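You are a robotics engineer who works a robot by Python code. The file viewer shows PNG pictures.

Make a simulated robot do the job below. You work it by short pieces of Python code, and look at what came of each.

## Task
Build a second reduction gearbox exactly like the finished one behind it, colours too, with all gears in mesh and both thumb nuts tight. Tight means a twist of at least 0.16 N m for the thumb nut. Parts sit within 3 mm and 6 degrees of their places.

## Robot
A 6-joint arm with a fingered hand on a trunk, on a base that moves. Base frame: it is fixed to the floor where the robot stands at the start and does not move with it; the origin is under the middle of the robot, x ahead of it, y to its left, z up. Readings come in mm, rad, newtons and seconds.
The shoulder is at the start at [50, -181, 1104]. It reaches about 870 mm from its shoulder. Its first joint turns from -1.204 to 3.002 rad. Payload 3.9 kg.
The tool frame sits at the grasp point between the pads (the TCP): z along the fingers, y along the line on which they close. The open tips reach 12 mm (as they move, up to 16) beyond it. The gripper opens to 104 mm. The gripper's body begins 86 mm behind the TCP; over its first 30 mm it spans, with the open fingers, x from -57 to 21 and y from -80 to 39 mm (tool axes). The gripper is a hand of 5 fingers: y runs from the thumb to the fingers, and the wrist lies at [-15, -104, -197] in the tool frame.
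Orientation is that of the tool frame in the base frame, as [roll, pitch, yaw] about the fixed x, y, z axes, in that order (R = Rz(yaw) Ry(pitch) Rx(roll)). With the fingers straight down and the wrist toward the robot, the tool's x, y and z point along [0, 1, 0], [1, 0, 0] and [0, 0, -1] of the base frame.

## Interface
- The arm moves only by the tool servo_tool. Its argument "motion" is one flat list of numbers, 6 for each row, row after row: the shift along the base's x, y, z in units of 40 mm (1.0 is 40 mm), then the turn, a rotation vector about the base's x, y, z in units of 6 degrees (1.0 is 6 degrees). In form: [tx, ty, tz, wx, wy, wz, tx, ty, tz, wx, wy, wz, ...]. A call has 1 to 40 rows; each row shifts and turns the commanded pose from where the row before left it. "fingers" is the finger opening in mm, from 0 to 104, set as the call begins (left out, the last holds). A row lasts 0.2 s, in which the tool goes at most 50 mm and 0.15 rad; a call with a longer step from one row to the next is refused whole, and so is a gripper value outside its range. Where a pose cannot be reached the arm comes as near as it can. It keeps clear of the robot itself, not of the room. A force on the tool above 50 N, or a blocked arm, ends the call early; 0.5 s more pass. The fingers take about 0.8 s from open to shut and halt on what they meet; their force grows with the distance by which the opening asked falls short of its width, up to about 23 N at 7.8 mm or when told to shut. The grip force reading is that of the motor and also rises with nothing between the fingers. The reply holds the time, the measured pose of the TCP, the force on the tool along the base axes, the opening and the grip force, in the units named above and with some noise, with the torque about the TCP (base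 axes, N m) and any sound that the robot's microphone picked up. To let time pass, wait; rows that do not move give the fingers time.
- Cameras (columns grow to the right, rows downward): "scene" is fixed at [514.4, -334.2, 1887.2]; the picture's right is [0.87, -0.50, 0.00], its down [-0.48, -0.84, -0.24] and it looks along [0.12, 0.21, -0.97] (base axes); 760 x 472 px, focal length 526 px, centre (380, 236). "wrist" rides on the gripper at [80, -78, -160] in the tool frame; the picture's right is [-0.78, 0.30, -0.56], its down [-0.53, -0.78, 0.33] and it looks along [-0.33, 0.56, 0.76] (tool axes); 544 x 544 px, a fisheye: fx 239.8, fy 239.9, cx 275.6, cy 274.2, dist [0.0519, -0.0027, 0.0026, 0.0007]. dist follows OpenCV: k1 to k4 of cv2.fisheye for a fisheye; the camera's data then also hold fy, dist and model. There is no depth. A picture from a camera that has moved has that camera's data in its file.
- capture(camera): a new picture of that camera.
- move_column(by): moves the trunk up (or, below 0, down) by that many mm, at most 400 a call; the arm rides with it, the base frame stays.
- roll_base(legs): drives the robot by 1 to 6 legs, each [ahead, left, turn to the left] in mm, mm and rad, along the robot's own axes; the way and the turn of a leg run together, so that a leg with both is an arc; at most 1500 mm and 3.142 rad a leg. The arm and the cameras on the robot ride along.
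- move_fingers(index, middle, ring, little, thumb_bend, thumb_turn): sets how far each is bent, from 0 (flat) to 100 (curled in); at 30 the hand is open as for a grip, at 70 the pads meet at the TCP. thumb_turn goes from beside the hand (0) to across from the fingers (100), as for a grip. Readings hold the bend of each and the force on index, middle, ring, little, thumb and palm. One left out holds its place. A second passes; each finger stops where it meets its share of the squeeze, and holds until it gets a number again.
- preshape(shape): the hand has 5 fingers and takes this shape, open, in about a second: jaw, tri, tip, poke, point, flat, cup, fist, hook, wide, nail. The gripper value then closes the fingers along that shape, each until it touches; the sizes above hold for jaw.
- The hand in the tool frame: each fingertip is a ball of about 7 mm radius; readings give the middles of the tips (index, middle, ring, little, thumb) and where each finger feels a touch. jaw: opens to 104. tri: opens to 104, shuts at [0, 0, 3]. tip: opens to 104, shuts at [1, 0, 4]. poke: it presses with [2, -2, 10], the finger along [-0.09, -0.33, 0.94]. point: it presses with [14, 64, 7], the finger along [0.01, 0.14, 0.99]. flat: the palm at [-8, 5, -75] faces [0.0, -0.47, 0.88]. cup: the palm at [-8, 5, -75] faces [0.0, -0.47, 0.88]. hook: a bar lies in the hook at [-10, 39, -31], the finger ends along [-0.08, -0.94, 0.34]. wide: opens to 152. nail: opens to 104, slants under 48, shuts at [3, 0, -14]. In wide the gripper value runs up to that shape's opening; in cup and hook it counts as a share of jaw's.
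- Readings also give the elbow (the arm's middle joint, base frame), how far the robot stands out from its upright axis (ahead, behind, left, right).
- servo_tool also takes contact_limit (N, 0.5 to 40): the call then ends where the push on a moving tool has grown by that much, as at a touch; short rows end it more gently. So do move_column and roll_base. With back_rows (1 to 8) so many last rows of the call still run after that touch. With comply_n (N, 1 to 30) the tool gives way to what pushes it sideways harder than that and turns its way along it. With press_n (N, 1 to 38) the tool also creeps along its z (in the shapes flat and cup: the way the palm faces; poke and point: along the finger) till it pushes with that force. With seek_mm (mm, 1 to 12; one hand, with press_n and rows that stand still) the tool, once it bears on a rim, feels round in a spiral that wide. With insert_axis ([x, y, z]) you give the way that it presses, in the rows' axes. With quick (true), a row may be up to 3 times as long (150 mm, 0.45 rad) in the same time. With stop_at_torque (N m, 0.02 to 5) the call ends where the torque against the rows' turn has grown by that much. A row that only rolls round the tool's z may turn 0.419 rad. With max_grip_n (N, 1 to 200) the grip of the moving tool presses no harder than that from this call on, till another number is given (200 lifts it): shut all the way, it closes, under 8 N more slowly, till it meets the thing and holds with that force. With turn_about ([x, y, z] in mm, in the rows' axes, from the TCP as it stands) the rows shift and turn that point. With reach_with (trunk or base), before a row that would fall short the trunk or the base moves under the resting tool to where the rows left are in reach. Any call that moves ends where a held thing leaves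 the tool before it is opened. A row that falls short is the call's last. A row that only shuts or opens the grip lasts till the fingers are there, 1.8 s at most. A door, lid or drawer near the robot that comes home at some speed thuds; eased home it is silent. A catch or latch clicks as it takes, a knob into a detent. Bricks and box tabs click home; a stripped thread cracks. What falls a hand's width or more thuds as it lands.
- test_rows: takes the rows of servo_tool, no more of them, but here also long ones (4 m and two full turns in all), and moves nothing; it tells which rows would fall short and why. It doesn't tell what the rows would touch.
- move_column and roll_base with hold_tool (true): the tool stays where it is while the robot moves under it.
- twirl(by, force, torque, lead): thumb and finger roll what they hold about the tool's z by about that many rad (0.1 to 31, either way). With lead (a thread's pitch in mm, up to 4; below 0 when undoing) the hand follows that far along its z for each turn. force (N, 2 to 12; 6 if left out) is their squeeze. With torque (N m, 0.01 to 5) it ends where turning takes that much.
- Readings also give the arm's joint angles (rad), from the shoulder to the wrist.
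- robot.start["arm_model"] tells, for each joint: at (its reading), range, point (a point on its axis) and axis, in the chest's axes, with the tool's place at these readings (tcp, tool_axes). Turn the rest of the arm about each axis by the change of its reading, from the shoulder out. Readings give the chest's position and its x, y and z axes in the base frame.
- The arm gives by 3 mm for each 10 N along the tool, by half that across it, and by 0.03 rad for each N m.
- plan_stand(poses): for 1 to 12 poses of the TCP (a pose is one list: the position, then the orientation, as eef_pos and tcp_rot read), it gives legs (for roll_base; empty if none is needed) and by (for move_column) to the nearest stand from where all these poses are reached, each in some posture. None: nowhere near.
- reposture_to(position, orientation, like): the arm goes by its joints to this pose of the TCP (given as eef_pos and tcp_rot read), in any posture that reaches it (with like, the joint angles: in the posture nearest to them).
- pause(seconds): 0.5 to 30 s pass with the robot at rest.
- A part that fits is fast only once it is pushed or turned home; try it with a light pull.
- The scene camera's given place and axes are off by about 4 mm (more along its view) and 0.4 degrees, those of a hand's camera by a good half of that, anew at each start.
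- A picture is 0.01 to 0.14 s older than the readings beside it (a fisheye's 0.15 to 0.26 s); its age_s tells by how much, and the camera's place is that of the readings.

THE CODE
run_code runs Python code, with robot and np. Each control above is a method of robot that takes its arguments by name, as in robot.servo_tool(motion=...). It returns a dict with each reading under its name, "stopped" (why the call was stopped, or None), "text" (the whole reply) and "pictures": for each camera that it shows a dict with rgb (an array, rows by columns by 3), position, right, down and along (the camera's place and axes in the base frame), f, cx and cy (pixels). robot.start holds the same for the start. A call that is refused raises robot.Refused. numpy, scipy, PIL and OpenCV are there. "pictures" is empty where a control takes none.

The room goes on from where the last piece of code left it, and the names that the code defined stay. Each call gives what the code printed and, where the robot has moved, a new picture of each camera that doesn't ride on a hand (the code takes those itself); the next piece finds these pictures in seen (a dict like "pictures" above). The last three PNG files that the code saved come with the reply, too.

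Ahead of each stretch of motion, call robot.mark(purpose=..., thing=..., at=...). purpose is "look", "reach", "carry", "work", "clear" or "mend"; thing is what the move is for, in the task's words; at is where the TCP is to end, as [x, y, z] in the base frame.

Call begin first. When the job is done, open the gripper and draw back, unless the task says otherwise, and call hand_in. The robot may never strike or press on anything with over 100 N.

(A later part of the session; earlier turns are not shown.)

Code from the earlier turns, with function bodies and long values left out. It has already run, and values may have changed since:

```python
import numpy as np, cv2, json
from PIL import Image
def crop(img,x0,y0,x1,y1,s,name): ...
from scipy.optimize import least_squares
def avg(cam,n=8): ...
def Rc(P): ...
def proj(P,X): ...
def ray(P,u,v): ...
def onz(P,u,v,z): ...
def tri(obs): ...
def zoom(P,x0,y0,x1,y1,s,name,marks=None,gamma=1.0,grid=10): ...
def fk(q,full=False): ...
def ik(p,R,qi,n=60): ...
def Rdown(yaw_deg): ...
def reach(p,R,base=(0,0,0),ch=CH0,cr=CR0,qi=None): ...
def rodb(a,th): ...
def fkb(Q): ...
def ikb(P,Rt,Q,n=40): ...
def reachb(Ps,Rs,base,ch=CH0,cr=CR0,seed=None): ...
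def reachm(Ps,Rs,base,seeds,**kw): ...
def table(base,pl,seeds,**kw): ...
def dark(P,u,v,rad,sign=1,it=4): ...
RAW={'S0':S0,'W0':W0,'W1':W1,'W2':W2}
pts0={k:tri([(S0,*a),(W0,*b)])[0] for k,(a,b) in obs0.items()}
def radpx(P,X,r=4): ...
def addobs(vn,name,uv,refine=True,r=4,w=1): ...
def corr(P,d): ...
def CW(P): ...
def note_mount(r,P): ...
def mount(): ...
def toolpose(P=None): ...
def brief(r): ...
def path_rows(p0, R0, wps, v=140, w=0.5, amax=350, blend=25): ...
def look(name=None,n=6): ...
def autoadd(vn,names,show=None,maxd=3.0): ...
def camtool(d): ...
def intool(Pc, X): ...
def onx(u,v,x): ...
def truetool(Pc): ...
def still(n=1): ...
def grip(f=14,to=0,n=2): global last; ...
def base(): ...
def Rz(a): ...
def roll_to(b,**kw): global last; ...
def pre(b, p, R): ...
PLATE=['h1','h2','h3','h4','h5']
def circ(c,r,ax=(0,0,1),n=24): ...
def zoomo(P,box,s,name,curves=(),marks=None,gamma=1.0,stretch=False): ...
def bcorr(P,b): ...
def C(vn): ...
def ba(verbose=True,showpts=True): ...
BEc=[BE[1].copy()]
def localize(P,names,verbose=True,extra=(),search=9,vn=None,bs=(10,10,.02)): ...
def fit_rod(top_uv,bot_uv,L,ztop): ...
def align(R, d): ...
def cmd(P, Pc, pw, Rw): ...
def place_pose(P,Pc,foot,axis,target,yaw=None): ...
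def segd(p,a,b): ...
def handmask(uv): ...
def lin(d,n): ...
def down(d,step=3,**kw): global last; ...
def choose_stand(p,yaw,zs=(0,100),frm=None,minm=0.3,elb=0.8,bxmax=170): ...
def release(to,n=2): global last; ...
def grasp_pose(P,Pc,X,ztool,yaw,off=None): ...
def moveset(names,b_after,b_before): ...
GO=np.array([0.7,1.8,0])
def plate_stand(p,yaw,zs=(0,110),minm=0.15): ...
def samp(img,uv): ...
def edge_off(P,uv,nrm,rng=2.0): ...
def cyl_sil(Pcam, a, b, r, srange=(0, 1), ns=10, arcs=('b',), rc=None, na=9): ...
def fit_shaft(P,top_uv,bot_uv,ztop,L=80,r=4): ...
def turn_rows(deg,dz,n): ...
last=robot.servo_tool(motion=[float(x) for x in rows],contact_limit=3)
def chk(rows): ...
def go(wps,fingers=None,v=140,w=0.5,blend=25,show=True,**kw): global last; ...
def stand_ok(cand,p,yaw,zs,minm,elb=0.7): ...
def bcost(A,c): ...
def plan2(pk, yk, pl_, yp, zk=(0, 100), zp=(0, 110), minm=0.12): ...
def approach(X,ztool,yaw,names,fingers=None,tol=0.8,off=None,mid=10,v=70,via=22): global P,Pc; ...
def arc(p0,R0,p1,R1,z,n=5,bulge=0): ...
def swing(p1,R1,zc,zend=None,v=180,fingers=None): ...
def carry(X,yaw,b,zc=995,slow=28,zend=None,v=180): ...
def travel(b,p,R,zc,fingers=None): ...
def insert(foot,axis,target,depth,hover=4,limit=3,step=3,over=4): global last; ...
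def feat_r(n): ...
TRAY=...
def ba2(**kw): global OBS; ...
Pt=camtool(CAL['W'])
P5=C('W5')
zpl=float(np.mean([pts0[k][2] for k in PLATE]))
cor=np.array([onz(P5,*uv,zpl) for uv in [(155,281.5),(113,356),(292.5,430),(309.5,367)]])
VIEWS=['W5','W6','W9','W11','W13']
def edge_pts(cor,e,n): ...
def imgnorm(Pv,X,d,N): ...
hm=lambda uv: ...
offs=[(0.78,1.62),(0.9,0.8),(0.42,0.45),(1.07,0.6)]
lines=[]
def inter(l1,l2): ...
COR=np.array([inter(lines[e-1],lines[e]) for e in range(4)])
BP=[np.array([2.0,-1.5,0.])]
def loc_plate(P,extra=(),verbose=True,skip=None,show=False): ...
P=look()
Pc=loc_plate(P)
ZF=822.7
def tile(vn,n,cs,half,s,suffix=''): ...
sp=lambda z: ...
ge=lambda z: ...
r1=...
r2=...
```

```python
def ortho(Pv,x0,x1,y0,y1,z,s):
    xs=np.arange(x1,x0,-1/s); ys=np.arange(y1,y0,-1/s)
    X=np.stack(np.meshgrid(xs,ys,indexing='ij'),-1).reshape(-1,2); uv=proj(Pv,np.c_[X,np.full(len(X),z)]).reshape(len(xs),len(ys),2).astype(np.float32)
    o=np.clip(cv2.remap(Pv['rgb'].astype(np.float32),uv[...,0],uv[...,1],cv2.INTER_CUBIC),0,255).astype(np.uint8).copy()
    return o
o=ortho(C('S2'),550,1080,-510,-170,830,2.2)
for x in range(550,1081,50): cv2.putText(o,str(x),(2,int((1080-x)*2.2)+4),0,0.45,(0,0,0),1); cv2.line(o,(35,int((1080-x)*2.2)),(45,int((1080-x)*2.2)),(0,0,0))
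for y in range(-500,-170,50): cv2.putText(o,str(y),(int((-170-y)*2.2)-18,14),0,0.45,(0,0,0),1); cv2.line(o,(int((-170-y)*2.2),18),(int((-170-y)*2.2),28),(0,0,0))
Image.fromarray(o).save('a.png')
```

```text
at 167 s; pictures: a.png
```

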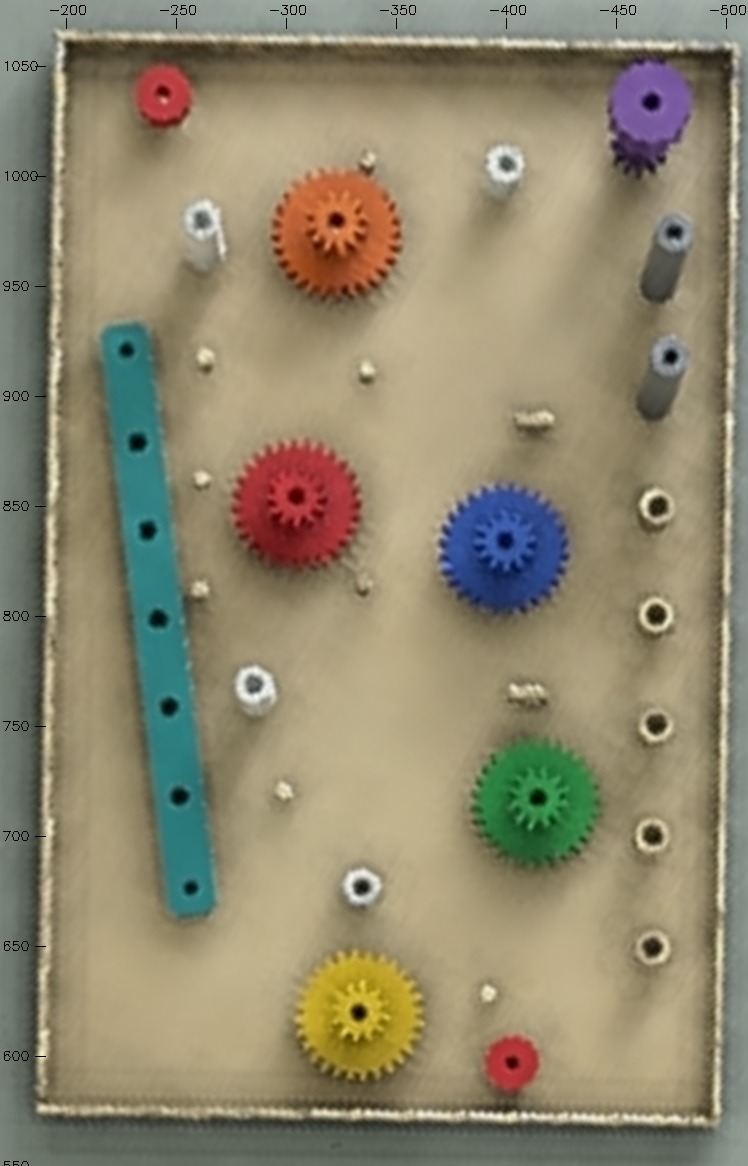

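```python
s=pts0['sp1']; h=pts0['h2']
b1,b2=plan2(np.r_[s[:2],833],-45,np.r_[h[:2],872],20,zk=(0,115),zp=(0,80),minm=0.1)
robot.mark(purpose='reach',thing='spacer',at=[float(s[0]),float(s[1]),834.])
travel(b1,np.r_[s[:2],880],Rdown(-45),948,fingers=30)
BEc[0]=np.array([0.,1.,-0.001])
P=look(); Pc=localize(P,TRAY)
print(intool(Pc,s))
zoom(P,0,0,544,544,1.5,'a.png',grid=50);
```

```text
pick stand (0.0, 10.0, 0.5399999999999999) place stand None cost 292
t 171.2 pos [763.0, -397.6, 947.9] rot [3.137, -0.004, 0.839] F [0.3, -0.8, -0.3] T [0.02, -0.03, -0.01] gap 32.5 grip 0.0 stopped None
    ["joints allow a turn about the tool's z of: [1.396, 0.0]", 'stops so far: 1']
t 173.1 pos [676.7, -337.0, 946.5] rot [3.139, 0.002, 0.79] F [-0.5, -0.7, 0.6] T [0.01, -0.02, 0.01] gap 32.5 grip 0.1 stopped None
    ['stops so far: 1']
   base [2.2, 8.1, 0.543] want (0.0, 10.0, 0.5399999999999999)
loc 19 rms 0.13 b [-2.5  0.8  2. ] d [-0.   0.   0.1  0.8 -1.7  1.2] []
[[  0.18  -1.59 115.92]]
at 173 s; pictures: scene, a.png
```

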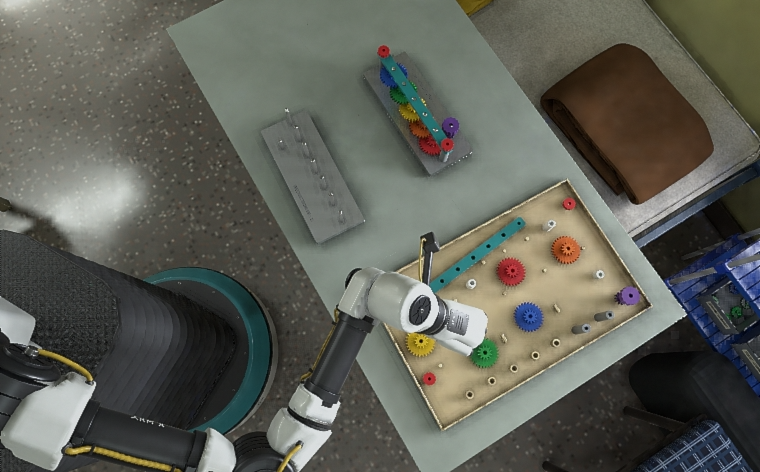

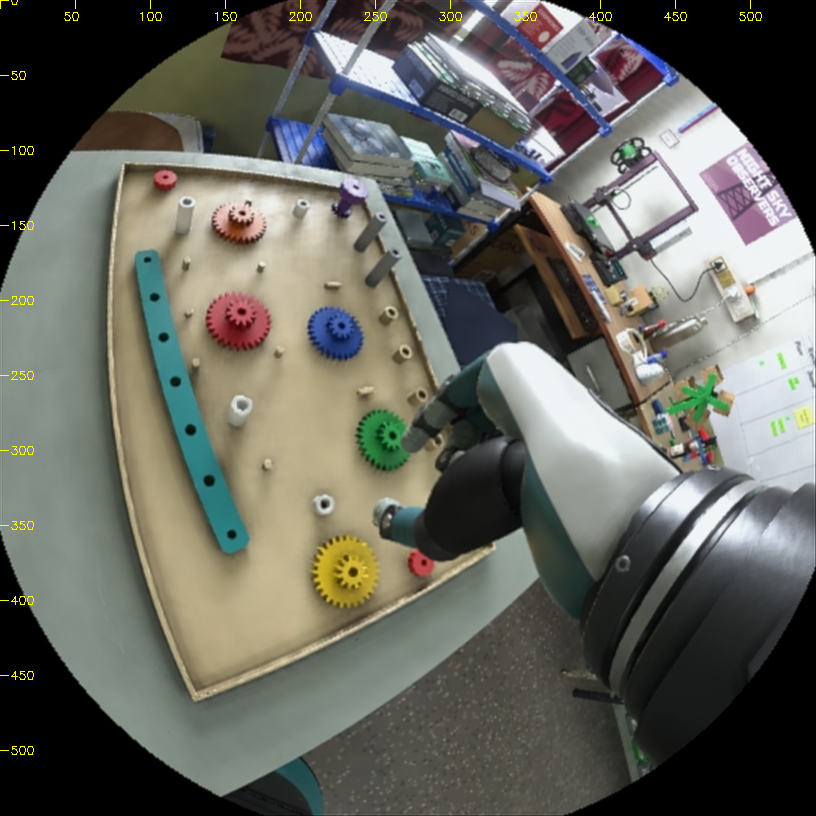

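```python
def to_floor(X,yaw,names,zfloor,fingers=None,off=None,mid=14,limit=1.5):
    # down round a low part till the tips touch; X: top centre of the part
    global P,Pc,last
    zt=(zfloor+11)-X[2]
    pc,Rw=grasp_pose(P,Pc,X,zt,yaw,off); p0,_=toolpose(P)
    if p0[2]>pc[2]+mid+4:
        go([(pc+[0,0,mid+25],Rw),(pc+[0,0,mid],Rw)] if p0[2]>pc[2]+mid+30 else [(pc+[0,0,mid],Rw)],v=110,blend=8,fingers=fingers,show=False)
        P=look(); Pc=localize(P,names); print('mid, in tool',intool(Pc,X)[0])
    pc,Rw=grasp_pose(P,Pc,X,zt,yaw,off); p0,R0=toolpose(P)
    rows=path_rows(p0,R0,[(pc+[0,0,4],Rw)],v=25,w=0.15)+lin([0,0,-8],5)
    assert chk(rows)
    last=robot.servo_tool(motion=rows,contact_limit=limit); brief(last)
    P=look(); Pc=localize(P,names); q=intool(Pc,X)[0]; pt,Rt=truetool(Pc)
    print('in tool',q,'tcp z',pt[2],last['finger forces'],last['fingertips'][0],last['fingertips'][4]); return q
q=to_floor(s,-45,TRAY,823,fingers=26)
zoomo(P,(225,280,305,360),8,'a.png',[proj(Pc,circ(s,8))]);
```

```text
loc 14 rms 0.18 b [ 0.3  0.3 -0.1] d [-0.3  0.2  0.5 -1.7 -2.5 -0.1] [('br1', [-0.6, 0.1])]
mid, in tool [ 1.27  1.05 14.38]
t 176.8 pos [674.6, -334.2, 836.2] rot [-3.141, 0.001, 0.782] F [0.0, -0.5, -0.2] T [-0.03, -0.01, -0.02] gap 25.3 grip 0.1 stopped stopped in row 7: the force on the tool changed by as much as was asked; the commanded pose now lies on the row's line, as far along as the tool got
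    ["joints allow a turn about the tool's z of: [1.222, -1.92]", 'stops so far: 1', "stopped in row 7: the force on the tool changed by as much as was asked; the commanded pose now lies on the row's line, as far along as the tool got"]
loc 14 rms 0.21 b [0.5 1.  1.2] d [-0.  -0.  -0.  -1.1 -1.4 -0.2] [('sp1', [-0.5, 0.0]), ('br1', [-0.7, 0.1])]
in tool [0.03 1.18 4.2 ] tcp z 836.010844435889 [0.2, 0.0, 0.0, 0.0, 0.0, 0.0] [-0.6, 20.0, 3.9] [0.5, -20.6, 2.4]
at 177 s; pictures: scene, a.png
```

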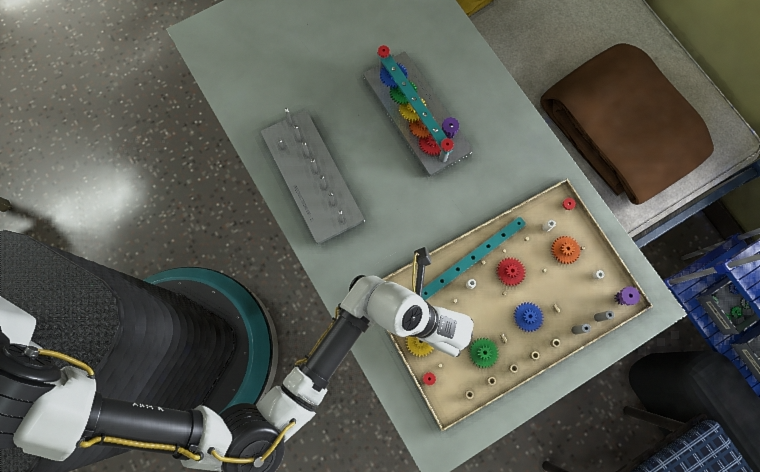

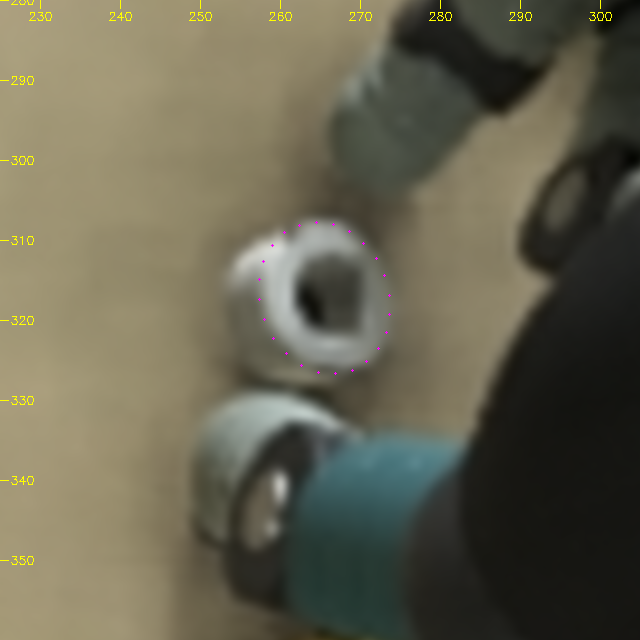

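```python
grip(6)
P=look(); o1=zoomo(P,(235,290,295,350),8,None)
p0,R0=toolpose()
robot.mark(purpose='carry',thing='spacer',at=[float(h[0]),float(h[1]),872.])
go([(p0+[0,0,18],R0)],v=35)
print(last['fingertips'],last['finger forces'])
P=look(); o2=zoomo(P,(235,290,295,350),8,None)
Image.fromarray(np.hstack([o1,o2])).save('a.png')
```

```text
t 178.3 pos [674.5, -334.3, 836.5] rot [-3.141, 0.001, 0.782] F [0.4, 0.0, 0.8] T [0.03, -0.01, -0.01] gap 9.4 grip 6.0 stopped None
    ['mean force: [-0.05, -0.15, 0.96]', 'touch: [[1.2, 9.2, 4.8], -, -, -, [-0.4, -7.0, 3.5]]', "joints allow a turn about the tool's z of: [1.222, -1.92]", 'stops so far: 1']
   tips [0.6, 12.4, 4.2] [0.3, -12.7, 3.9] [7.4, 0.1, 0.0, 0.0, 6.4, 0.0] [-0.05, -0.15, 0.96]
t 179.5 pos [675.0, -334.9, 853.4] rot [-3.141, 0.001, 0.782] F [-0.7, 0.1, -0.3] T [0.01, 0.01, 0.01] gap 9.3 grip 5.8 stopped None
    ['touch: [[0.4, 7.5, 4.1], -, -, -, [0.2, -7.0, 4.5]]', "joints allow a turn about the tool's z of: [1.222, -1.047]", 'stops so far: 1']
[[0.6, 12.4, 4.2], [-8.5, -1.5, -59.2], [-25.3, -3.9, -65.7], [-37.1, -6.2, -70.0], [0.3, -12.7, 3.9]] [6.5, 0.0, 0.0, 0.0, 6.2, 0.1]
at 180 s; pictures: scene, a.png
```

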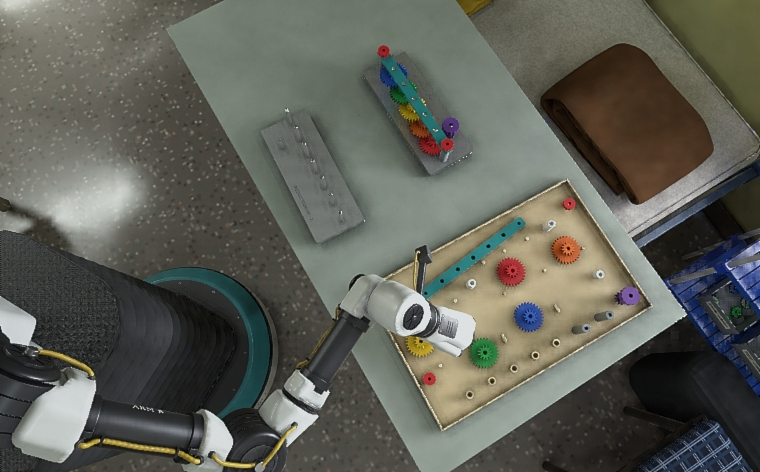

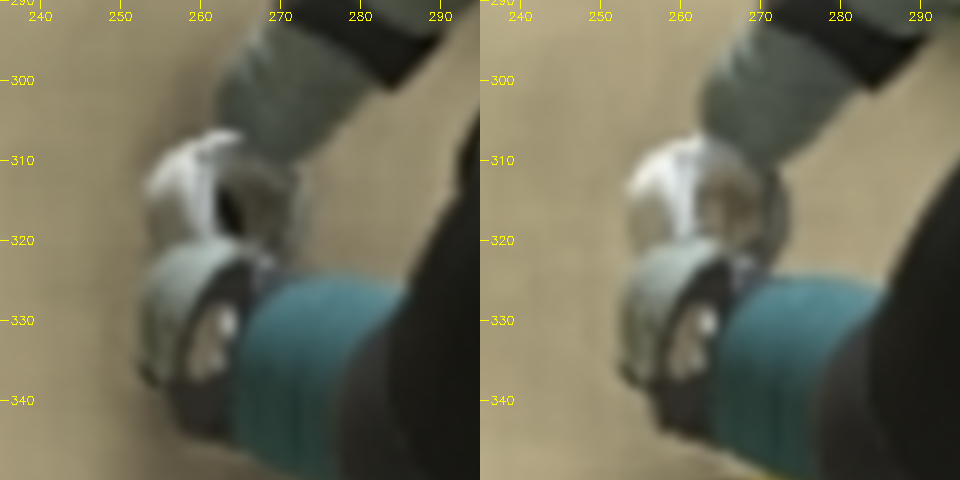

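```python
carry(h,20,b2,zc=950,slow=0,zend=942)
print(last['fingertips'],last['finger forces'],last['joint angles'])
P=look(); Pc=loc_plate(P)
def held_cyl(c,r,H,ax=(0,0,1),rb=4.3):
    c=np.array(c,float); ax=np.array(ax,float); ax/=np.linalg.norm(ax)
    return [proj(Pt,circ(c,r,ax)),proj(Pt,circ(c,rb,ax,n=12)),proj(Pt,circ(c+H*ax,r,ax))]
c=np.array([0.3,1.4,4.2])
zoomo(P,(225,290,295,350),12,'a.png',held_cyl(c,8,9)+[proj(Pc,circ(pts0['t2'],2.7,n=12))]);
```

```text
t 184.5 pos [607.6, 121.6, 942.2] rot [3.14, 0.0, 1.922] F [-0.2, 0.2, -0.2] T [0.0, -0.01, 0.0] gap 9.1 grip 6.0 stopped None
    ['touch: [[0.9, 7.4, 4.2], -, -, -, [0.0, -7.2, 5.6]]', "joints allow a turn about the tool's z of: [1.571, -1.745]", 'stops so far: 1']
[[0.6, 12.4, 4.2], [-8.5, -1.5, -59.2], [-25.3, -3.9, -65.7], [-37.1, -6.2, -70.0], [0.3, -12.7, 3.9]] [6.1, 0.1, 0.1, 0.0, 5.9, 0.0] [0.606, -0.106, 0.0, 1.681, -0.222, -1.604, 0.134]
plate inliers [19, 44, 19, 30] rms 0.11 b [-0.7 -2.8 -4.7] d [ 0.2 -0.1 -0.3  0.2  0.6  0.2]
at 185 s; pictures: scene, a.png
```

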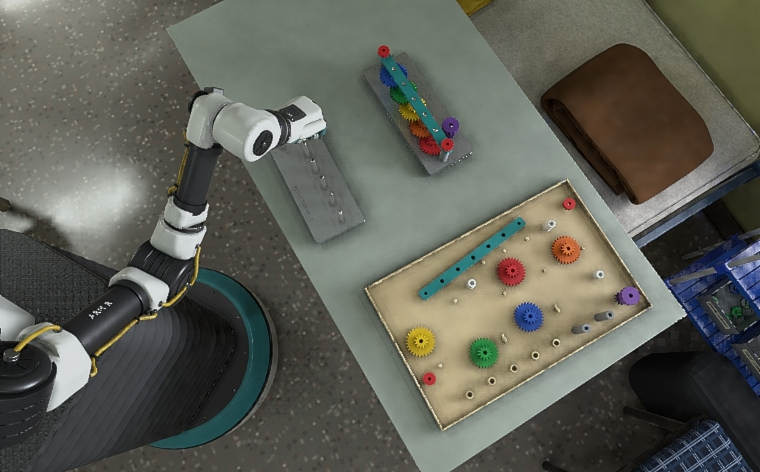

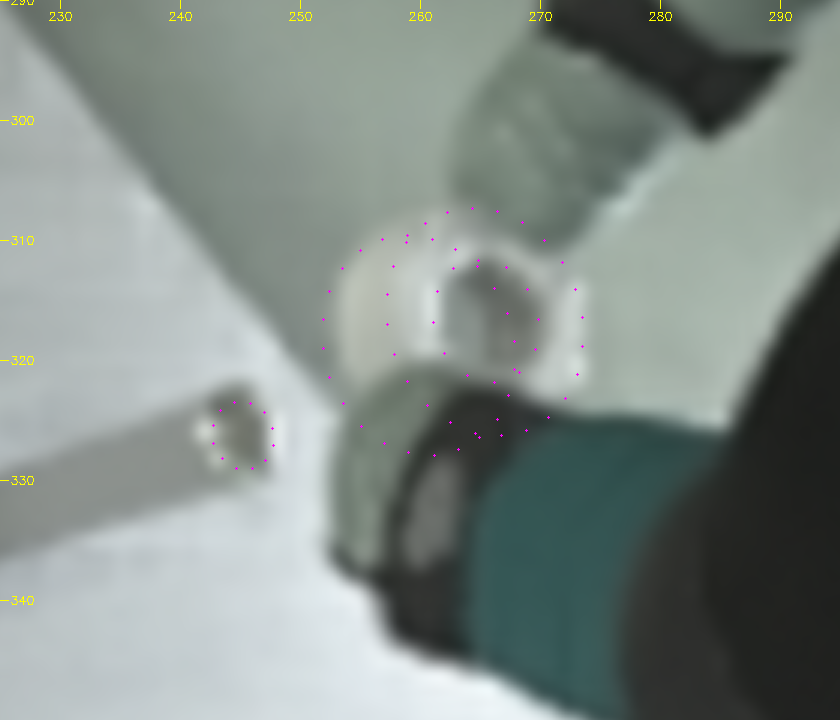

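```python
def tool_on_z(u,v,z):
    d=ray(Pt,u,v); return Pt['position']+d*(z-Pt['position'][2])/d[2]
def hover_check(foot,axis,target,hs=(6,),v=45,tol=0.9,yaw=None):
    global P,Pc
    for k,hh in enumerate(list(hs)+[hs[-1]-2]):
        pc,Rw=place_pose(P,Pc,foot,axis,np.array(target)+[0,0,hh],yaw); go([(pc,Rw)],v=v if k==0 else 25,w=0.25,show=False)
        P=look(); Pc=loc_plate(P); pt,Rt=truetool(Pc); e=pt+Rt@foot-target; print('foot-target',e,'axis',(100*Rt@axis/np.linalg.norm(axis)).round(1))
        if k>=len(hs)-1 and np.hypot(*e[:2])<tol: break
    return e
c=tool_on_z(266.2,316.4,4.2); print(c); ez=np.array([0,0,1.]); foot=c+8*ez; t=pts0['t2']
e=hover_check(foot,ez,t,hs=(6,),tol=1.5)
o1=zoomo(P,(230,295,290,345),9,None,held_cyl(c,8,8)+[proj(Pc,circ(t,4,n=12))])
sunk=insert(foot,ez,t,42,hover=2,limit=2.5,step=4,over=0)
P=look(); Pc=loc_plate(P)
o2=zoomo(P,(240,290,315,340),9,None,[proj(Pc,circ(t,2.7,n=12))])
Image.fromarray(np.hstack([o1,o2])).save('a.png'); print(last['finger forces'])
```

```text
[-0.18  1.96  4.2 ]
plate inliers [19, 44, 19, 27] rms 0.12 b [ 3.5 -1.8  0.9] d [ 0.2 -0.1 -2.6  0.1 -0.1 -0.1]
foot-target [0.28 0.26 8.23] axis [   0.3    0.1 -100. ]
t 188.7 pos [604.2, 118.6, 872.8] rot [-3.141, -0.001, 1.922] F [0.7, -0.5, -0.4] T [0.0, 0.0, -0.01] gap 9.0 grip 5.9 stopped None
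    ['touch: [[0.8, 8.8, 5.2], -, -, -, [0.4, -7.1, 4.9]]', "joints allow a turn about the tool's z of: [2.094, -2.094]", 'stops so far: 1']
sunk 42.6 of 42.0 xy drift [-1.29 -0.77] turn 0
plate inliers [17, 44, 18, 18] rms 0.12 b [ 2.3 -1.7  0.8] d [-0.1  0.1  0.2  1.3  0.3  0.6]
[6.2, 0.1, 0.1, 0.1, 5.9, 0.0]
at 189 s; pictures: scene, a.png
```

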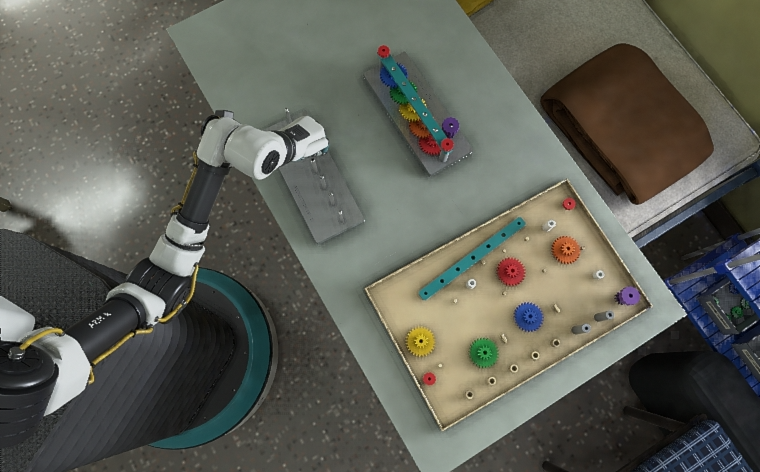

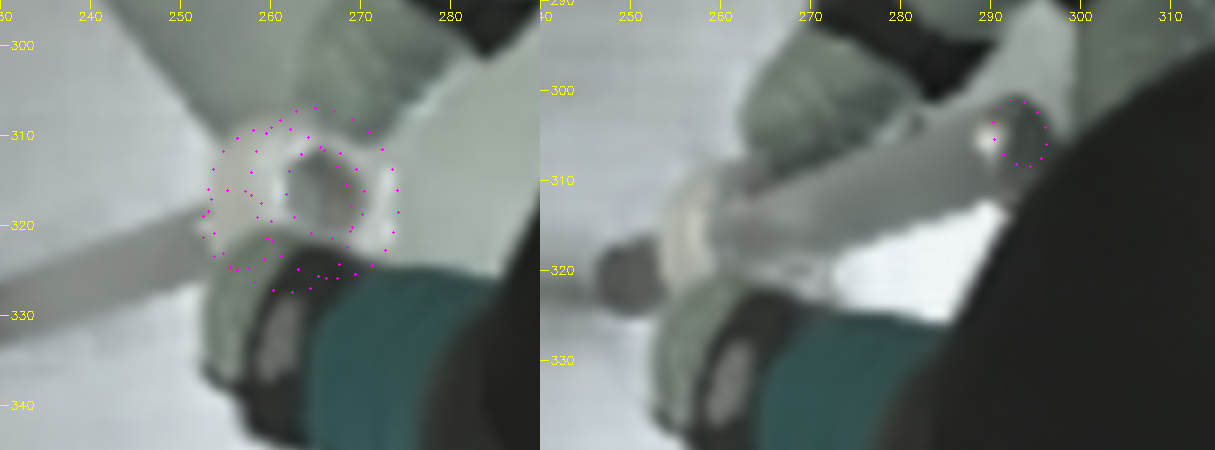

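```python
robot.mark(purpose='clear',thing='spacer',at=[604,118,948])
release(28)
P=look(); Pc=loc_plate(P)
zoomo(P,(225,290,315,350),8,'a.png',[proj(Pc,circ(h+[0,0,8],8)),proj(Pc,circ(h,8))]);
s=pts0['sp2']; h=pts0['h3']
for y in (-30,-15,0,15): print(y,end=' '); plan2(np.r_[s[:2],838],y,np.r_[h[:2],872],20,zk=(0,110),zp=(0,80),minm=0.1)
```

```text
t 190.2 pos [604.4, 118.7, 873.1] rot [-3.141, -0.001, 1.922] F [-0.6, -0.9, -0.5] T [0.0, 0.03, 0.02] gap 28.4 grip 0.0 stopped None
    ['mean force: [0.28, -0.06, 0.06]', "joints allow a turn about the tool's z of: [2.094, -2.094]", 'stops so far: 1']
plate inliers [18, 44, 18, 18] rms 0.12 b [ 2.5 -1.3  0.9] d [-0.3  0.1  0.4  0.2  0.4 -0.1]
-30 pick stand (170.0, -150.0, 0.84) place stand (102.0, -110.0, 0.84) cost 743
-15 pick stand (170.0, -150.0, 0.7899999999999999) place stand (102.0, -110.0, 0.84) cost 743
0 pick stand (170.0, -170.0, 0.7899999999999999) place stand (68.0, -130.0, 0.7899999999999999) cost 765
15 pick stand (170.0, -210.0, 0.7899999999999999) place stand (68.0, -130.0, 0.7899999999999999) cost 816
at 190 s; pictures: scene, a.png
```

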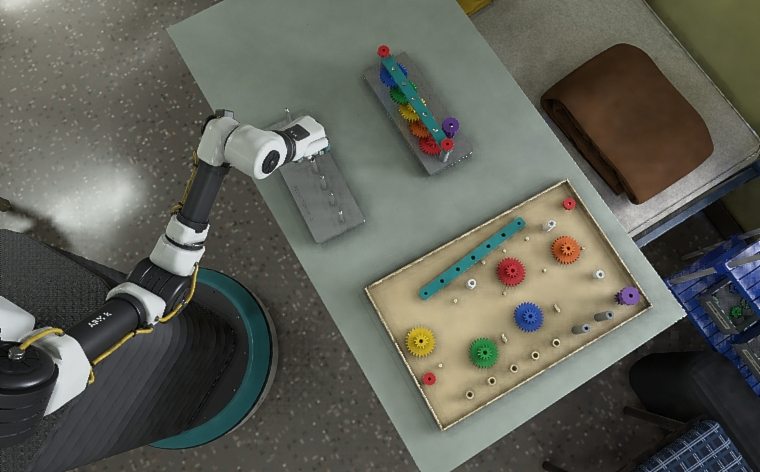

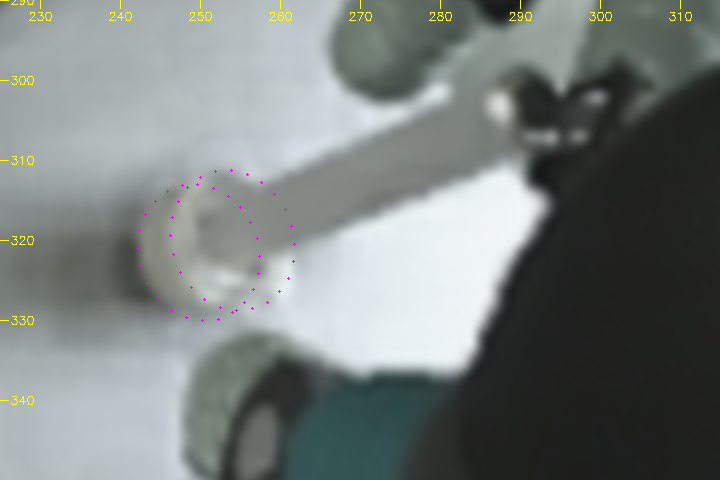

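```python
print(tri([(C('S2'),566.8,180.0),(C('W12'),50.7,147.3)]),tri([(C('S2'),651.5,305.5),(C('W12'),243,202.3)]))
b1,b2=plan2(np.r_[s[:2],838],-15,np.r_[h[:2],872],20,zk=(0,110),zp=(0,80),minm=0.1)
robot.mark(purpose='reach',thing='spacer',at=[float(s[0]),float(s[1]),840.])
travel(b1,np.r_[s[:2],880],Rdown(-15),948,fingers=27)
P=look(); Pc=localize(P,TRAY+['knob'],vn='W14')
print(intool(Pc,s),last['joint angles'],last['elbow'])
zoom(P,40,150,340,450,3.5,'a.png',grid=20);
```

```text
(array([1060.48, -199.82,  835.07]), [array([0.06, 0.01]), array([-0.07,  0.05])]) (array([1058.87, -504.21,  828.63]), [array([-0.02,  0.11]), array([-0.07, -0.12])])
pick stand (170.0, -150.0, 0.7899999999999999) place stand (102.0, -110.0, 0.84) cost 743
t 196.1 pos [747.3, -436.3, 946.8] rot [-3.139, -0.002, 1.061] F [0.5, 0.0, -0.5] T [0.04, -0.03, 0.02] gap 27.6 grip 0.1 stopped None
    ["joints allow a turn about the tool's z of: [0.873, -0.698]", 'stops so far: 1']
t 198.6 pos [998.8, -395.9, 947.3] rot [-3.137, -0.005, 1.309] F [-0.3, 0.8, 0.9] T [-0.02, 0.02, 0.01] gap 27.6 grip 0.0 stopped None
    ['stops so far: 1']
   base [168.6, -148.0, 0.789] want (170.0, -150.0, 0.7899999999999999)
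loc 9 rms 0.21 b [-0.6 -2.  -0.5] d [ 0.4 -0.2 -0.6 -1.5 -4.2 -0. ] [('red', [-0.1, 0.5])]
[[ -2.2    4.58 105.77]] [0.461, 1.073, 0.0, 1.059, 0.571, -1.185, 0.648] [579.7, -400.9, 1099.2]
at 199 s; pictures: scene, a.png
```

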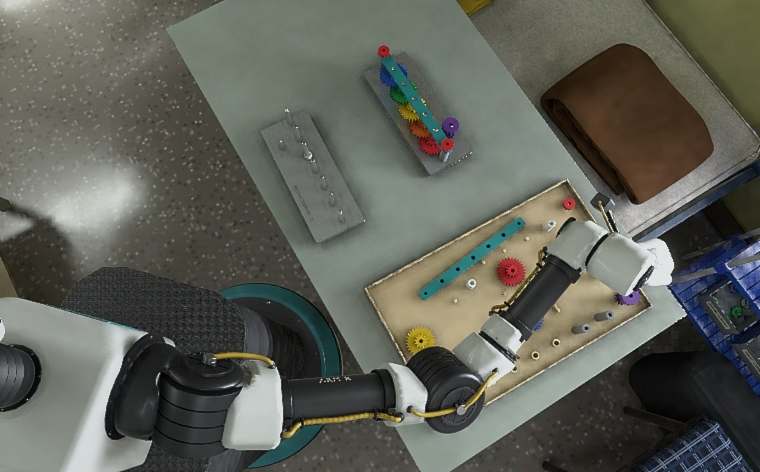

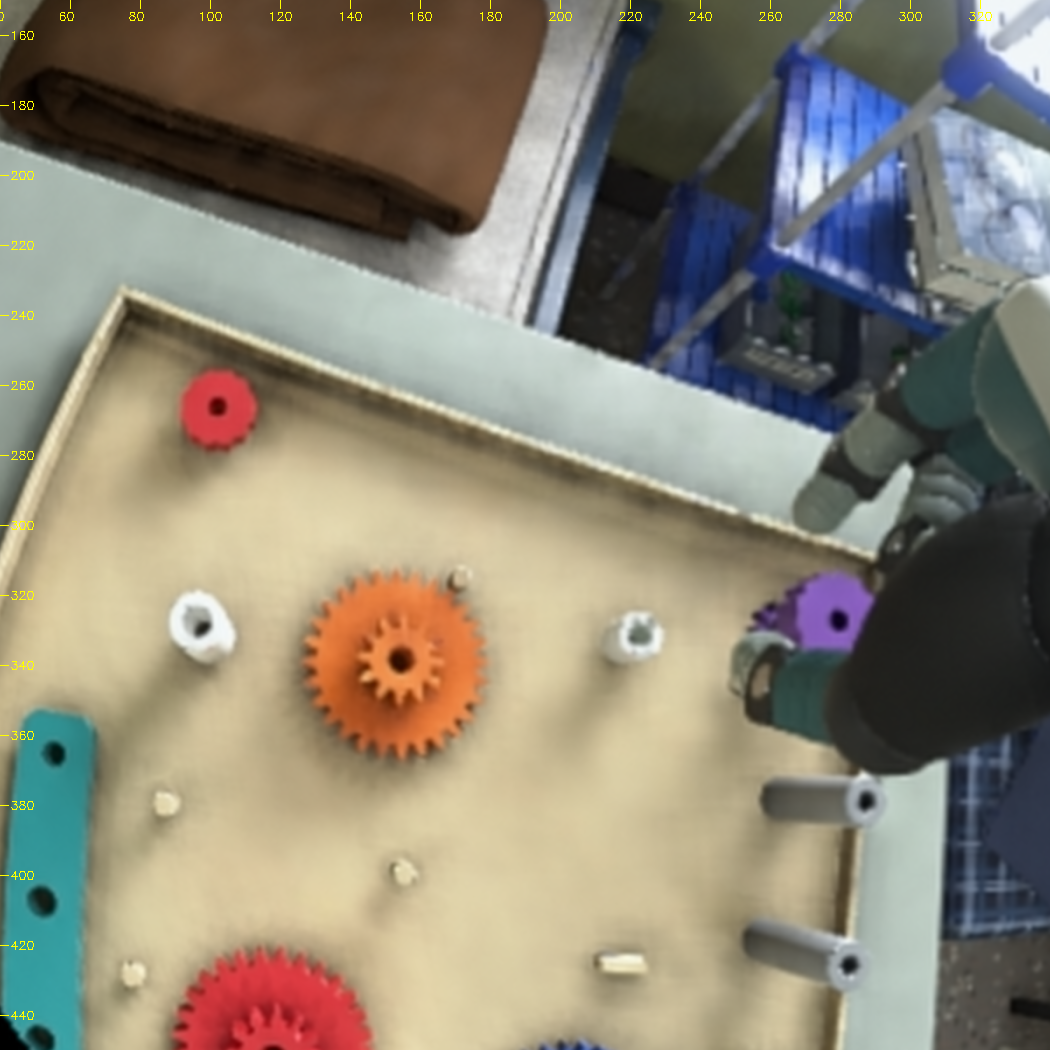

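```python
uv=dark(P,*proj(Pc,s)[0],radpx(Pc,s,4)); print(uv,proj(Pc,s)); 
NM=[n for n in TRAY if n!='sp2']
q=approach(s,-1.5,-15,NM,v=100,mid=12)
o1=zoomo(P,(235,285,295,345),8,None,[proj(Pc,circ(s,8))])
assert np.hypot(*(q[:2]-GO[:2]))<1.2
grip(6)
P=look(); Pc=localize(P,NM); q=intool(Pc,s)[0]; print(q)
o2=zoomo(P,(235,285,295,345),8,None,[proj(Pc,circ(s,8))])
Image.fromarray(np.hstack([o1,o2])).save('a.png')
```

```text
(np.float64(222.71016126622703), np.float64(331.3092159596564)) [[223.03 331.23]]
loc ['blue', 'orange', 'pil1', 'pil2', 'nut2'] rms 0.20 b [ 1.9  0.2 -1.5] d [-0.4  0.2  0.5 -3.5 -5.8 -0.3] []
mid, in tool [-0.39  1.98  9.48]
loc ['blue', 'orange', 'sp4', 'pil1', 'nut2'] rms 0.33 b [ 1.7 -1.4 -1.3] d [ 0.1 -0.  -0.1  0.4 -5.1  1.6] [('blue', [-0.0, 0.6])]
in tool [ 2.06  1.98 -0.85] F [-0.3, 0.5, 0.4] [0.1, 0.0, 0.1, 0.1, 0.0, 0.0]
loc ['blue', 'orange', 'pil1', 'nut2'] rms 0.18 b [ 2.9 -0.6 -5.1] d [-0.2  0.1  0.3 -2.5 -9.3 -0. ] []
in tool [-0.55  1.55 -2.01] F [0.4, 0.4, -0.4] [0.0, 0.1, 0.1, 0.1, 0.0, 0.0]
Traceback (most recent call last):
  File "code72", line 6, in <module>
    assert np.hypot(*(q[:2]-GO[:2]))<1.2
           ^^^^^^^^^^^^^^^^^^^^^^^^^^^^^
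AssertionError
at 202 s; pictures: scene
```

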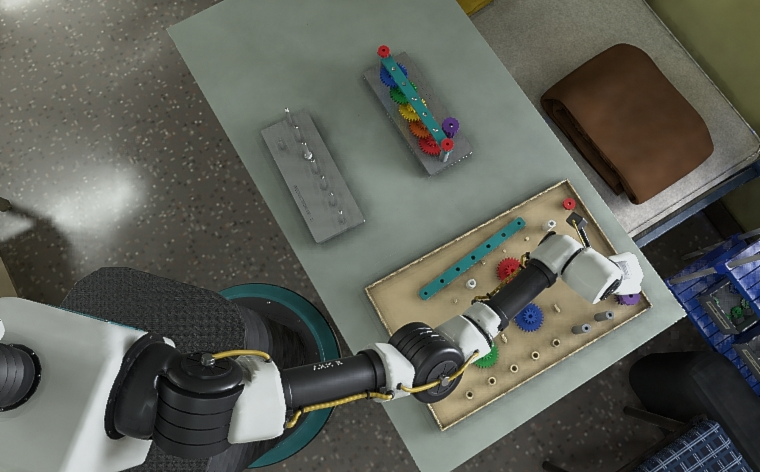

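```python
uv=dark(P,*proj(Pc,s)[0],radpx(Pc,s,4)); print(uv,tool_on_z(*uv,-2.0))
o1=zoomo(P,(235,285,295,345),10,'a.png',[proj(Pc,circ(s,8)),proj(Pt,circ(tool_on_z(*uv,-2.0),4.3))])
```

```text
(np.float64(269.673869353678), np.float64(315.4751784994157)) [ 0.15  1.28 -2.  ]
at 202 s; pictures: a.png
```

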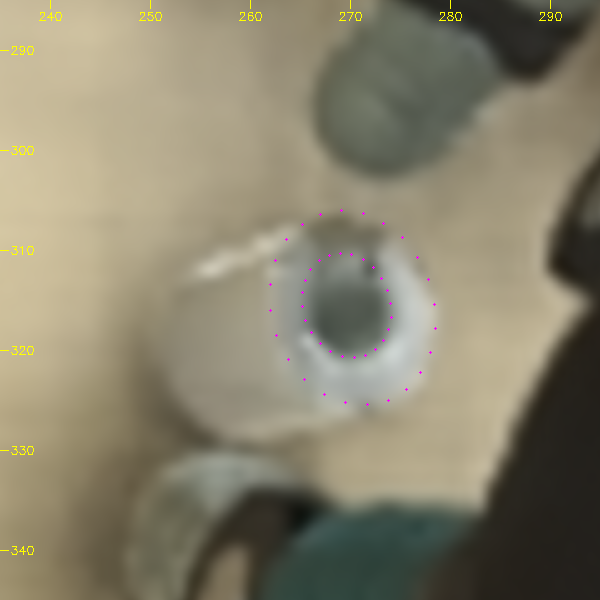

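```python
grip(6); ztop=-2.0
P=look(); o1=zoomo(P,(235,290,295,345),8,None)
assert min(last['finger forces'][0],last['finger forces'][4])>2.5 and not last['stopped']
robot.mark(purpose='carry',thing='spacer',at=[float(h[0]),float(h[1]),872.])
carry(h,20,b2,zc=955,slow=15)
print(last['fingertips'],last['finger forces'],last['joint angles'])
P=look(); Pc=loc_plate(P); t=pts0['t3']
o2=zoomo(P,(225,290,295,345),8,None,held_cyl([0,1.3,ztop],8,17)+[proj(Pc,circ(t,2.7,n=12))])
Image.fromarray(np.hstack([o1,o2])).save('a.png')
```

```text
t 203.3 pos [999.5, -398.0, 841.0] rot [3.14, 0.01, 1.308] F [-0.2, -0.6, 0.3] T [-0.03, 0.01, 0.0] gap 12.3 grip 6.2 stopped None
    ['mean force: [-0.09, 0.06, -0.2]', 'touch: [[0.4, 9.5, 3.9], -, -, -, [-0.1, -7.3, 2.8]]', "joints allow a turn about the tool's z of: [0.524, -0.349]", 'stops so far: 1']
   tips [-0.1, 13.4, 4.0] [0.1, -12.6, 2.6] [5.7, 0.0, 0.0, 0.0, 5.8, 0.0] [-0.09, 0.06, -0.2]
t 209.6 pos [680.8, 14.5, 954.6] rot [-3.132, -0.002, 1.876] F [-0.1, -0.3, 0.7] T [0.01, -0.03, -0.03] gap 11.7 grip 5.7 stopped None
    ['touch: [[1.5, 9.3, 4.6], -, -, -, [0.9, -7.5, 3.0]]', "joints allow a turn about the tool's z of: [0.349, -1.92]", 'stops so far: 1']
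t 211.3 pos [606.9, 77.6, 955.0] rot [-3.133, -0.002, 1.928] F [-0.4, -0.2, 0.4] T [0.01, -0.05, 0.0] gap 11.2 grip 6.3 stopped None
    ['touch: [[0.2, 9.3, 3.8], -, -, -, [-0.5, -6.5, 3.0]]', 'stops so far: 1']
   base [100.8, -109.6, 0.837] want (102.0, -110.0, 0.84)
[[-0.1, 13.4, 4.0], [-8.1, -2.2, -59.6], [-24.9, -4.8, -65.4], [-38.0, -5.0, -71.4], [0.4, -13.5, 3.5]] [5.1, 0.0, 0.0, 0.0, 5.1, 0.0] [0.424, -0.115, 0.0, 2.03, -0.405, -1.805, 0.276]
plate inliers [17, 43, 20, 33] rms 0.10 b [ 1.3 -2.2  1.1] d [ 0.3 -0.1 -1.3 -0.3  0.7 -0.6]
at 211 s; pictures: scene, a.png
```

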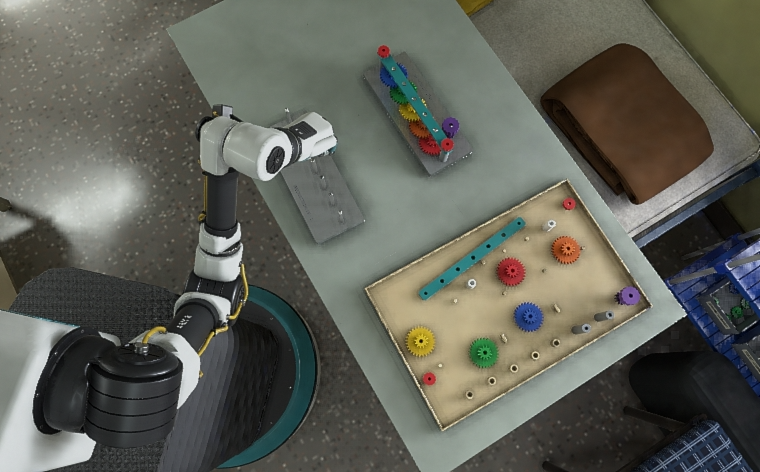

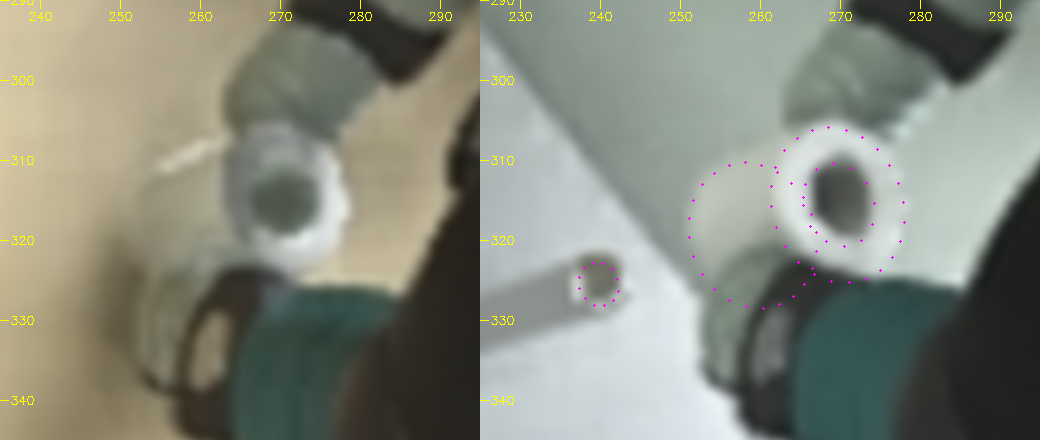

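```python
c=tool_on_z(270.3,314.6,ztop); foot=np.array([0,1.7,15.]); print(c)
def put_spacer(foot,ax,t,depth,H,h):
    global P,Pc
    e=hover_check(foot,ax,t,hs=(6,),tol=1.6)
    o1=zoomo(P,(225,295,290,345),8,None,held_cyl(foot-H*ax,8,H,ax)+[proj(Pc,circ(t,4,n=12))])
    sunk=insert(foot,ax,t,depth,hover=2,limit=2.5,step=4,over=0)
    if sunk>min(depth,65)-6:
        p,_=toolpose(); robot.mark(purpose='clear',thing='spacer',at=[float(p[0]),float(p[1]),948.]); release(28)
    P=look(); Pc=loc_plate(P)
    o2=zoomo(P,(230,295,305,345),8,None,[proj(Pc,circ(t,2.7,n=12)),proj(Pc,circ(h+[0,0,H],8)),proj(Pc,circ(h,8))])
    Image.fromarray(np.hstack([o1,o2])).save('a.png')
put_spacer(foot,ez,t,46,17,h)
```

```text
[-0.12  2.25 -2.  ]
plate inliers [17, 44, 20, 24] rms 0.13 b [ 2.7 -1.1  0.9] d [ 0.3 -0.2 -1.2  0.8  0.4  0.3]
foot-target [ 1.57 -0.32  6.04] axis [   0.2    0.2 -100. ]
plate inliers [18, 44, 20, 27] rms 0.12 b [ 2.4 -2.4 -0.7] d [ 0.3 -0.2 -1.2  0.6 -0.   0.5]
foot-target [ 0.89 -0.76  4.78] axis [   0.1    0.2 -100. ]
t 216.2 pos [603.6, 79.5, 873.7] rot [-3.136, 0.003, 1.926] F [-0.7, 0.7, 0.4] T [-0.02, 0.03, -0.01] gap 12.3 grip 5.8 stopped None
    ['touch: [[0.2, 9.0, 3.5], -, -, -, [1.2, -6.8, 3.5]]', "joints allow a turn about the tool's z of: [0.0, -2.094]", 'stops so far: 1']
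sunk 45.8 of 46.0 xy drift [ 0.49 -0.81] turn 0
t 217.6 pos [603.6, 79.4, 873.8] rot [-3.136, 0.003, 1.926] F [-0.5, 0.3, -0.5] T [-0.01, -0.01, -0.02] gap 27.2 grip 0.0 stopped None
    ['mean force: [0.19, -0.22, 0.11]', "joints allow a turn about the tool's z of: [0.0, -2.094]", 'stops so far: 1']
plate inliers [15, 44, 20, 15] rms 0.12 b [ 1.4 -1.3  0.1] d [ 0.1 -0.  -0.1  0.  -1.7  0.6]
at 218 s; pictures: scene, a.png
```

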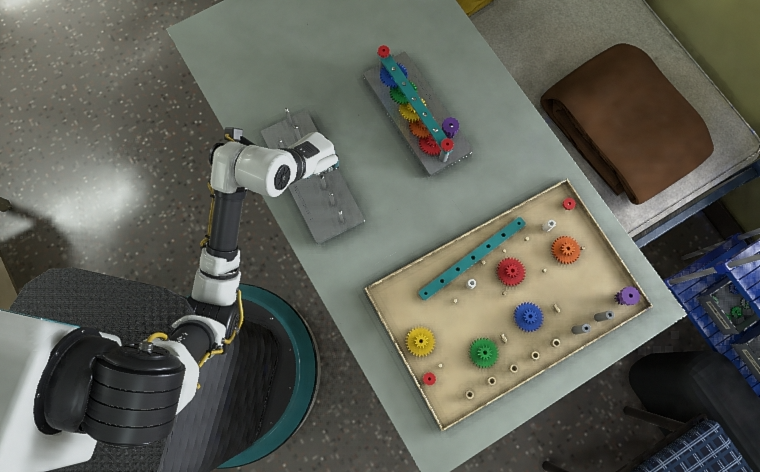

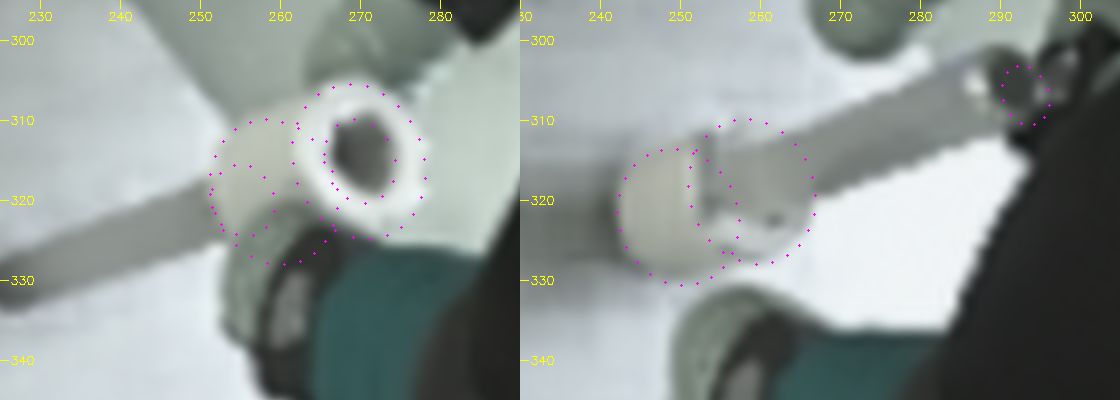

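```python
TRAY=['yellow','green','red','blue','orange','nut1','sp3','sp4','br1','br2','br3','br4','br5','br6','br7','pil1','pil2','nut2','knob']
s=pts0['sp3']; h=pts0['h4']; t=pts0['t4']
for y in (-30,-15,0): print(y,end=' '); plan2(np.r_[s[:2],846],y,np.r_[h[:2],872],20,zk=(0,110),zp=(0,90),minm=0.1)
```

```text
-30 pick stand (68.0, -130.0, 0.74) place stand None cost 232
-15 pick stand (51.0, -150.0, 0.74) place stand None cost 258
0 pick stand (34.0, -170.0, 0.74) place stand None cost 284
at 218 s; pictures: none, as the robot has not moved
```

```python
def direct(name,X,r=4):
    # the part's own bore, with the height from the fit
    q=intool(Pc,X)[0]; uv0=proj(Pc,X)[0]; uv=np.array(dark(P,*uv0,radpx(Pc,X,r)))
    print('bore px off',(uv-uv0).round(1)); return tool_on_z(*uv,q[2])
def approach(X,ztool,yaw,names,fingers=None,tol=1.3,off=None,mid=10,v=100,via=22):
    global P,Pc
    o=(GO if off is None else np.array(off,float))
    pc,Rw=grasp_pose(P,Pc,X,ztool,yaw,off); p0,_=toolpose(P)
    if p0[2]>pc[2]+mid+4:
        wps=[(pc+[0,0,mid],Rw)] if p0[2]<pc[2]+mid+via+5 else [(pc+[0,0,mid+via],Rw),(pc+[0,0,mid],Rw)]
        go(wps,v=v,blend=8,fingers=fingers,show=False); fingers=None
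        P=look(); Pc=localize(P,names,bs=(3,3,.005)); print('mid, in tool',intool(Pc,X)[0])
    for k in range(2):
        pc,Rw=grasp_pose(P,Pc,X,ztool,yaw,off); go([(pc,Rw)],v=40,fingers=fingers,show=False); fingers=None
        P=look(); Pc=localize(P,names,bs=(3,3,.005)); q=intool(Pc,X)[0]; print('in tool',q,'F',last['ft_force'],last['finger forces'])
        if np.hypot(*(q[:2]-o[:2]))<tol and abs(q[2]-ztool)<2.5: break
    return q
b1,b2=plan2(np.r_[s[:2],846],-25,np.r_[h[:2],872],20,zk=(0,110),zp=(0,90),minm=0.1)
robot.mark(purpose='reach',thing='spacer',at=[float(s[0]),float(s[1]),846.])
travel(b1,np.r_[s[:2],900],Rdown(-25),948,fingers=27)
P=look(); Pc=localize(P,TRAY)
q=approach(s,-4,-25,TRAY,mid=12); print(direct('sp3',s))
o1=zoomo(P,(235,285,295,345),8,None,[proj(Pc,circ(s,8))])
assert np.hypot(*(q[:2]-GO[:2]))<1.6
grip(6); ztop=q[2]
P=look(); o2=zoomo(P,(235,285,295,345),8,None)
Image.fromarray(np.hstack([o1,o2])).save('a.png')
assert min(last['finger forces'][0],last['finger forces'][4])>2.5 and not last['stopped']
robot.mark(purpose='carry',thing='spacer',at=[float(h[0]),float(h[1]),872.])
carry(h,20,b2,zc=960,slow=15)
P=look(); Pc=loc_plate(P)
zoomo(P,(225,290,295,345),10,'b.png',held_cyl([q[0],q[1],ztop],8,26)+[proj(Pc,circ(t,2.7,n=12))]);
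```

```text
pick stand (51.0, -130.0, 0.74) place stand None cost 248
t 221.5 pos [825.0, -195.3, 946.6] rot [-3.142, 0.001, 1.23] F [-0.1, 0.4, -0.1] T [-0.03, 0.0, 0.0] gap 26.9 grip 0.1 stopped None
    ["joints allow a turn about the tool's z of: [0.698, -0.175]", 'stops so far: 1']
t 223.1 pos [761.3, -284.0, 947.9] rot [3.139, 0.001, 1.133] F [-0.1, 0.2, 0.4] T [0.01, -0.03, -0.01] gap 26.9 grip 0.0 stopped None
    ['stops so far: 1']
   base [46.7, -129.5, 0.74] want (51.0, -130.0, 0.74)
loc 16 rms 0.14 b [-0.2 -0.3 -1.4] d [ 0.4 -0.2 -0.7  1.3 -0.9  1.2] []
loc 15 rms 0.21 b [-0.9 -1.2  0.2] d [ 0.3 -0.1 -0.3  0.3 -0.6 -0.5] [('sp3', [0.2, -0.7]), ('br1', [-0.8, 0.1])]
mid, in tool [-1.08  0.99  7.41]
loc 15 rms 0.18 b [-0.2  0.1  0.6] d [ 0.1 -0.1 -0.2  0.2 -0.6  0.5] [('br1', [-0.8, 0.0])]
in tool [ 0.22  1.93 -4.55] F [-0.1, 0.3, 0.0] [0.0, 0.1, 0.0, 0.1, 0.0, 0.1]
bore px off [-0.3  1.2]
[ 0.15  0.73 -4.55]
t 227.2 pos [762.1, -286.2, 844.2] rot [3.141, -0.001, 1.136] F [0.5, 0.9, -0.2] T [0.0, -0.04, -0.01] gap 7.9 grip 5.8 stopped None
    ['mean force: [0.1, -0.15, 0.11]', 'touch: [[1.2, 6.0, 5.2], -, -, -, [0.0, -9.5, 1.9]]', "joints allow a turn about the tool's z of: [1.571, -2.094]", 'stops so far: 1']
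   tips [0.8, 10.7, 5.0] [-0.3, -15.5, 3.8] [6.3, 0.0, 0.1, 0.1, 6.3, 0.0] [0.1, -0.15, 0.11]
t 232.6 pos [606.1, 37.9, 963.0] rot [-3.134, -0.002, 1.92] F [0.2, -0.3, -0.4] T [-0.01, -0.02, -0.01] gap 7.2 grip 5.9 stopped None
    ['touch: [[2.4, 7.1, 4.8], -, -, -, [1.0, -9.3, 3.0]]', "joints allow a turn about the tool's z of: [1.047, -1.745]", 'stops so far: 1']
plate inliers [14, 44, 21, 34] rms 0.12 b [ 3.3 -0.6  3.7] d [ 0.1 -0.  -0.1 -0.1 -3.3  0.3]
at 233 s; pictures: scene, a.png, b.png
```

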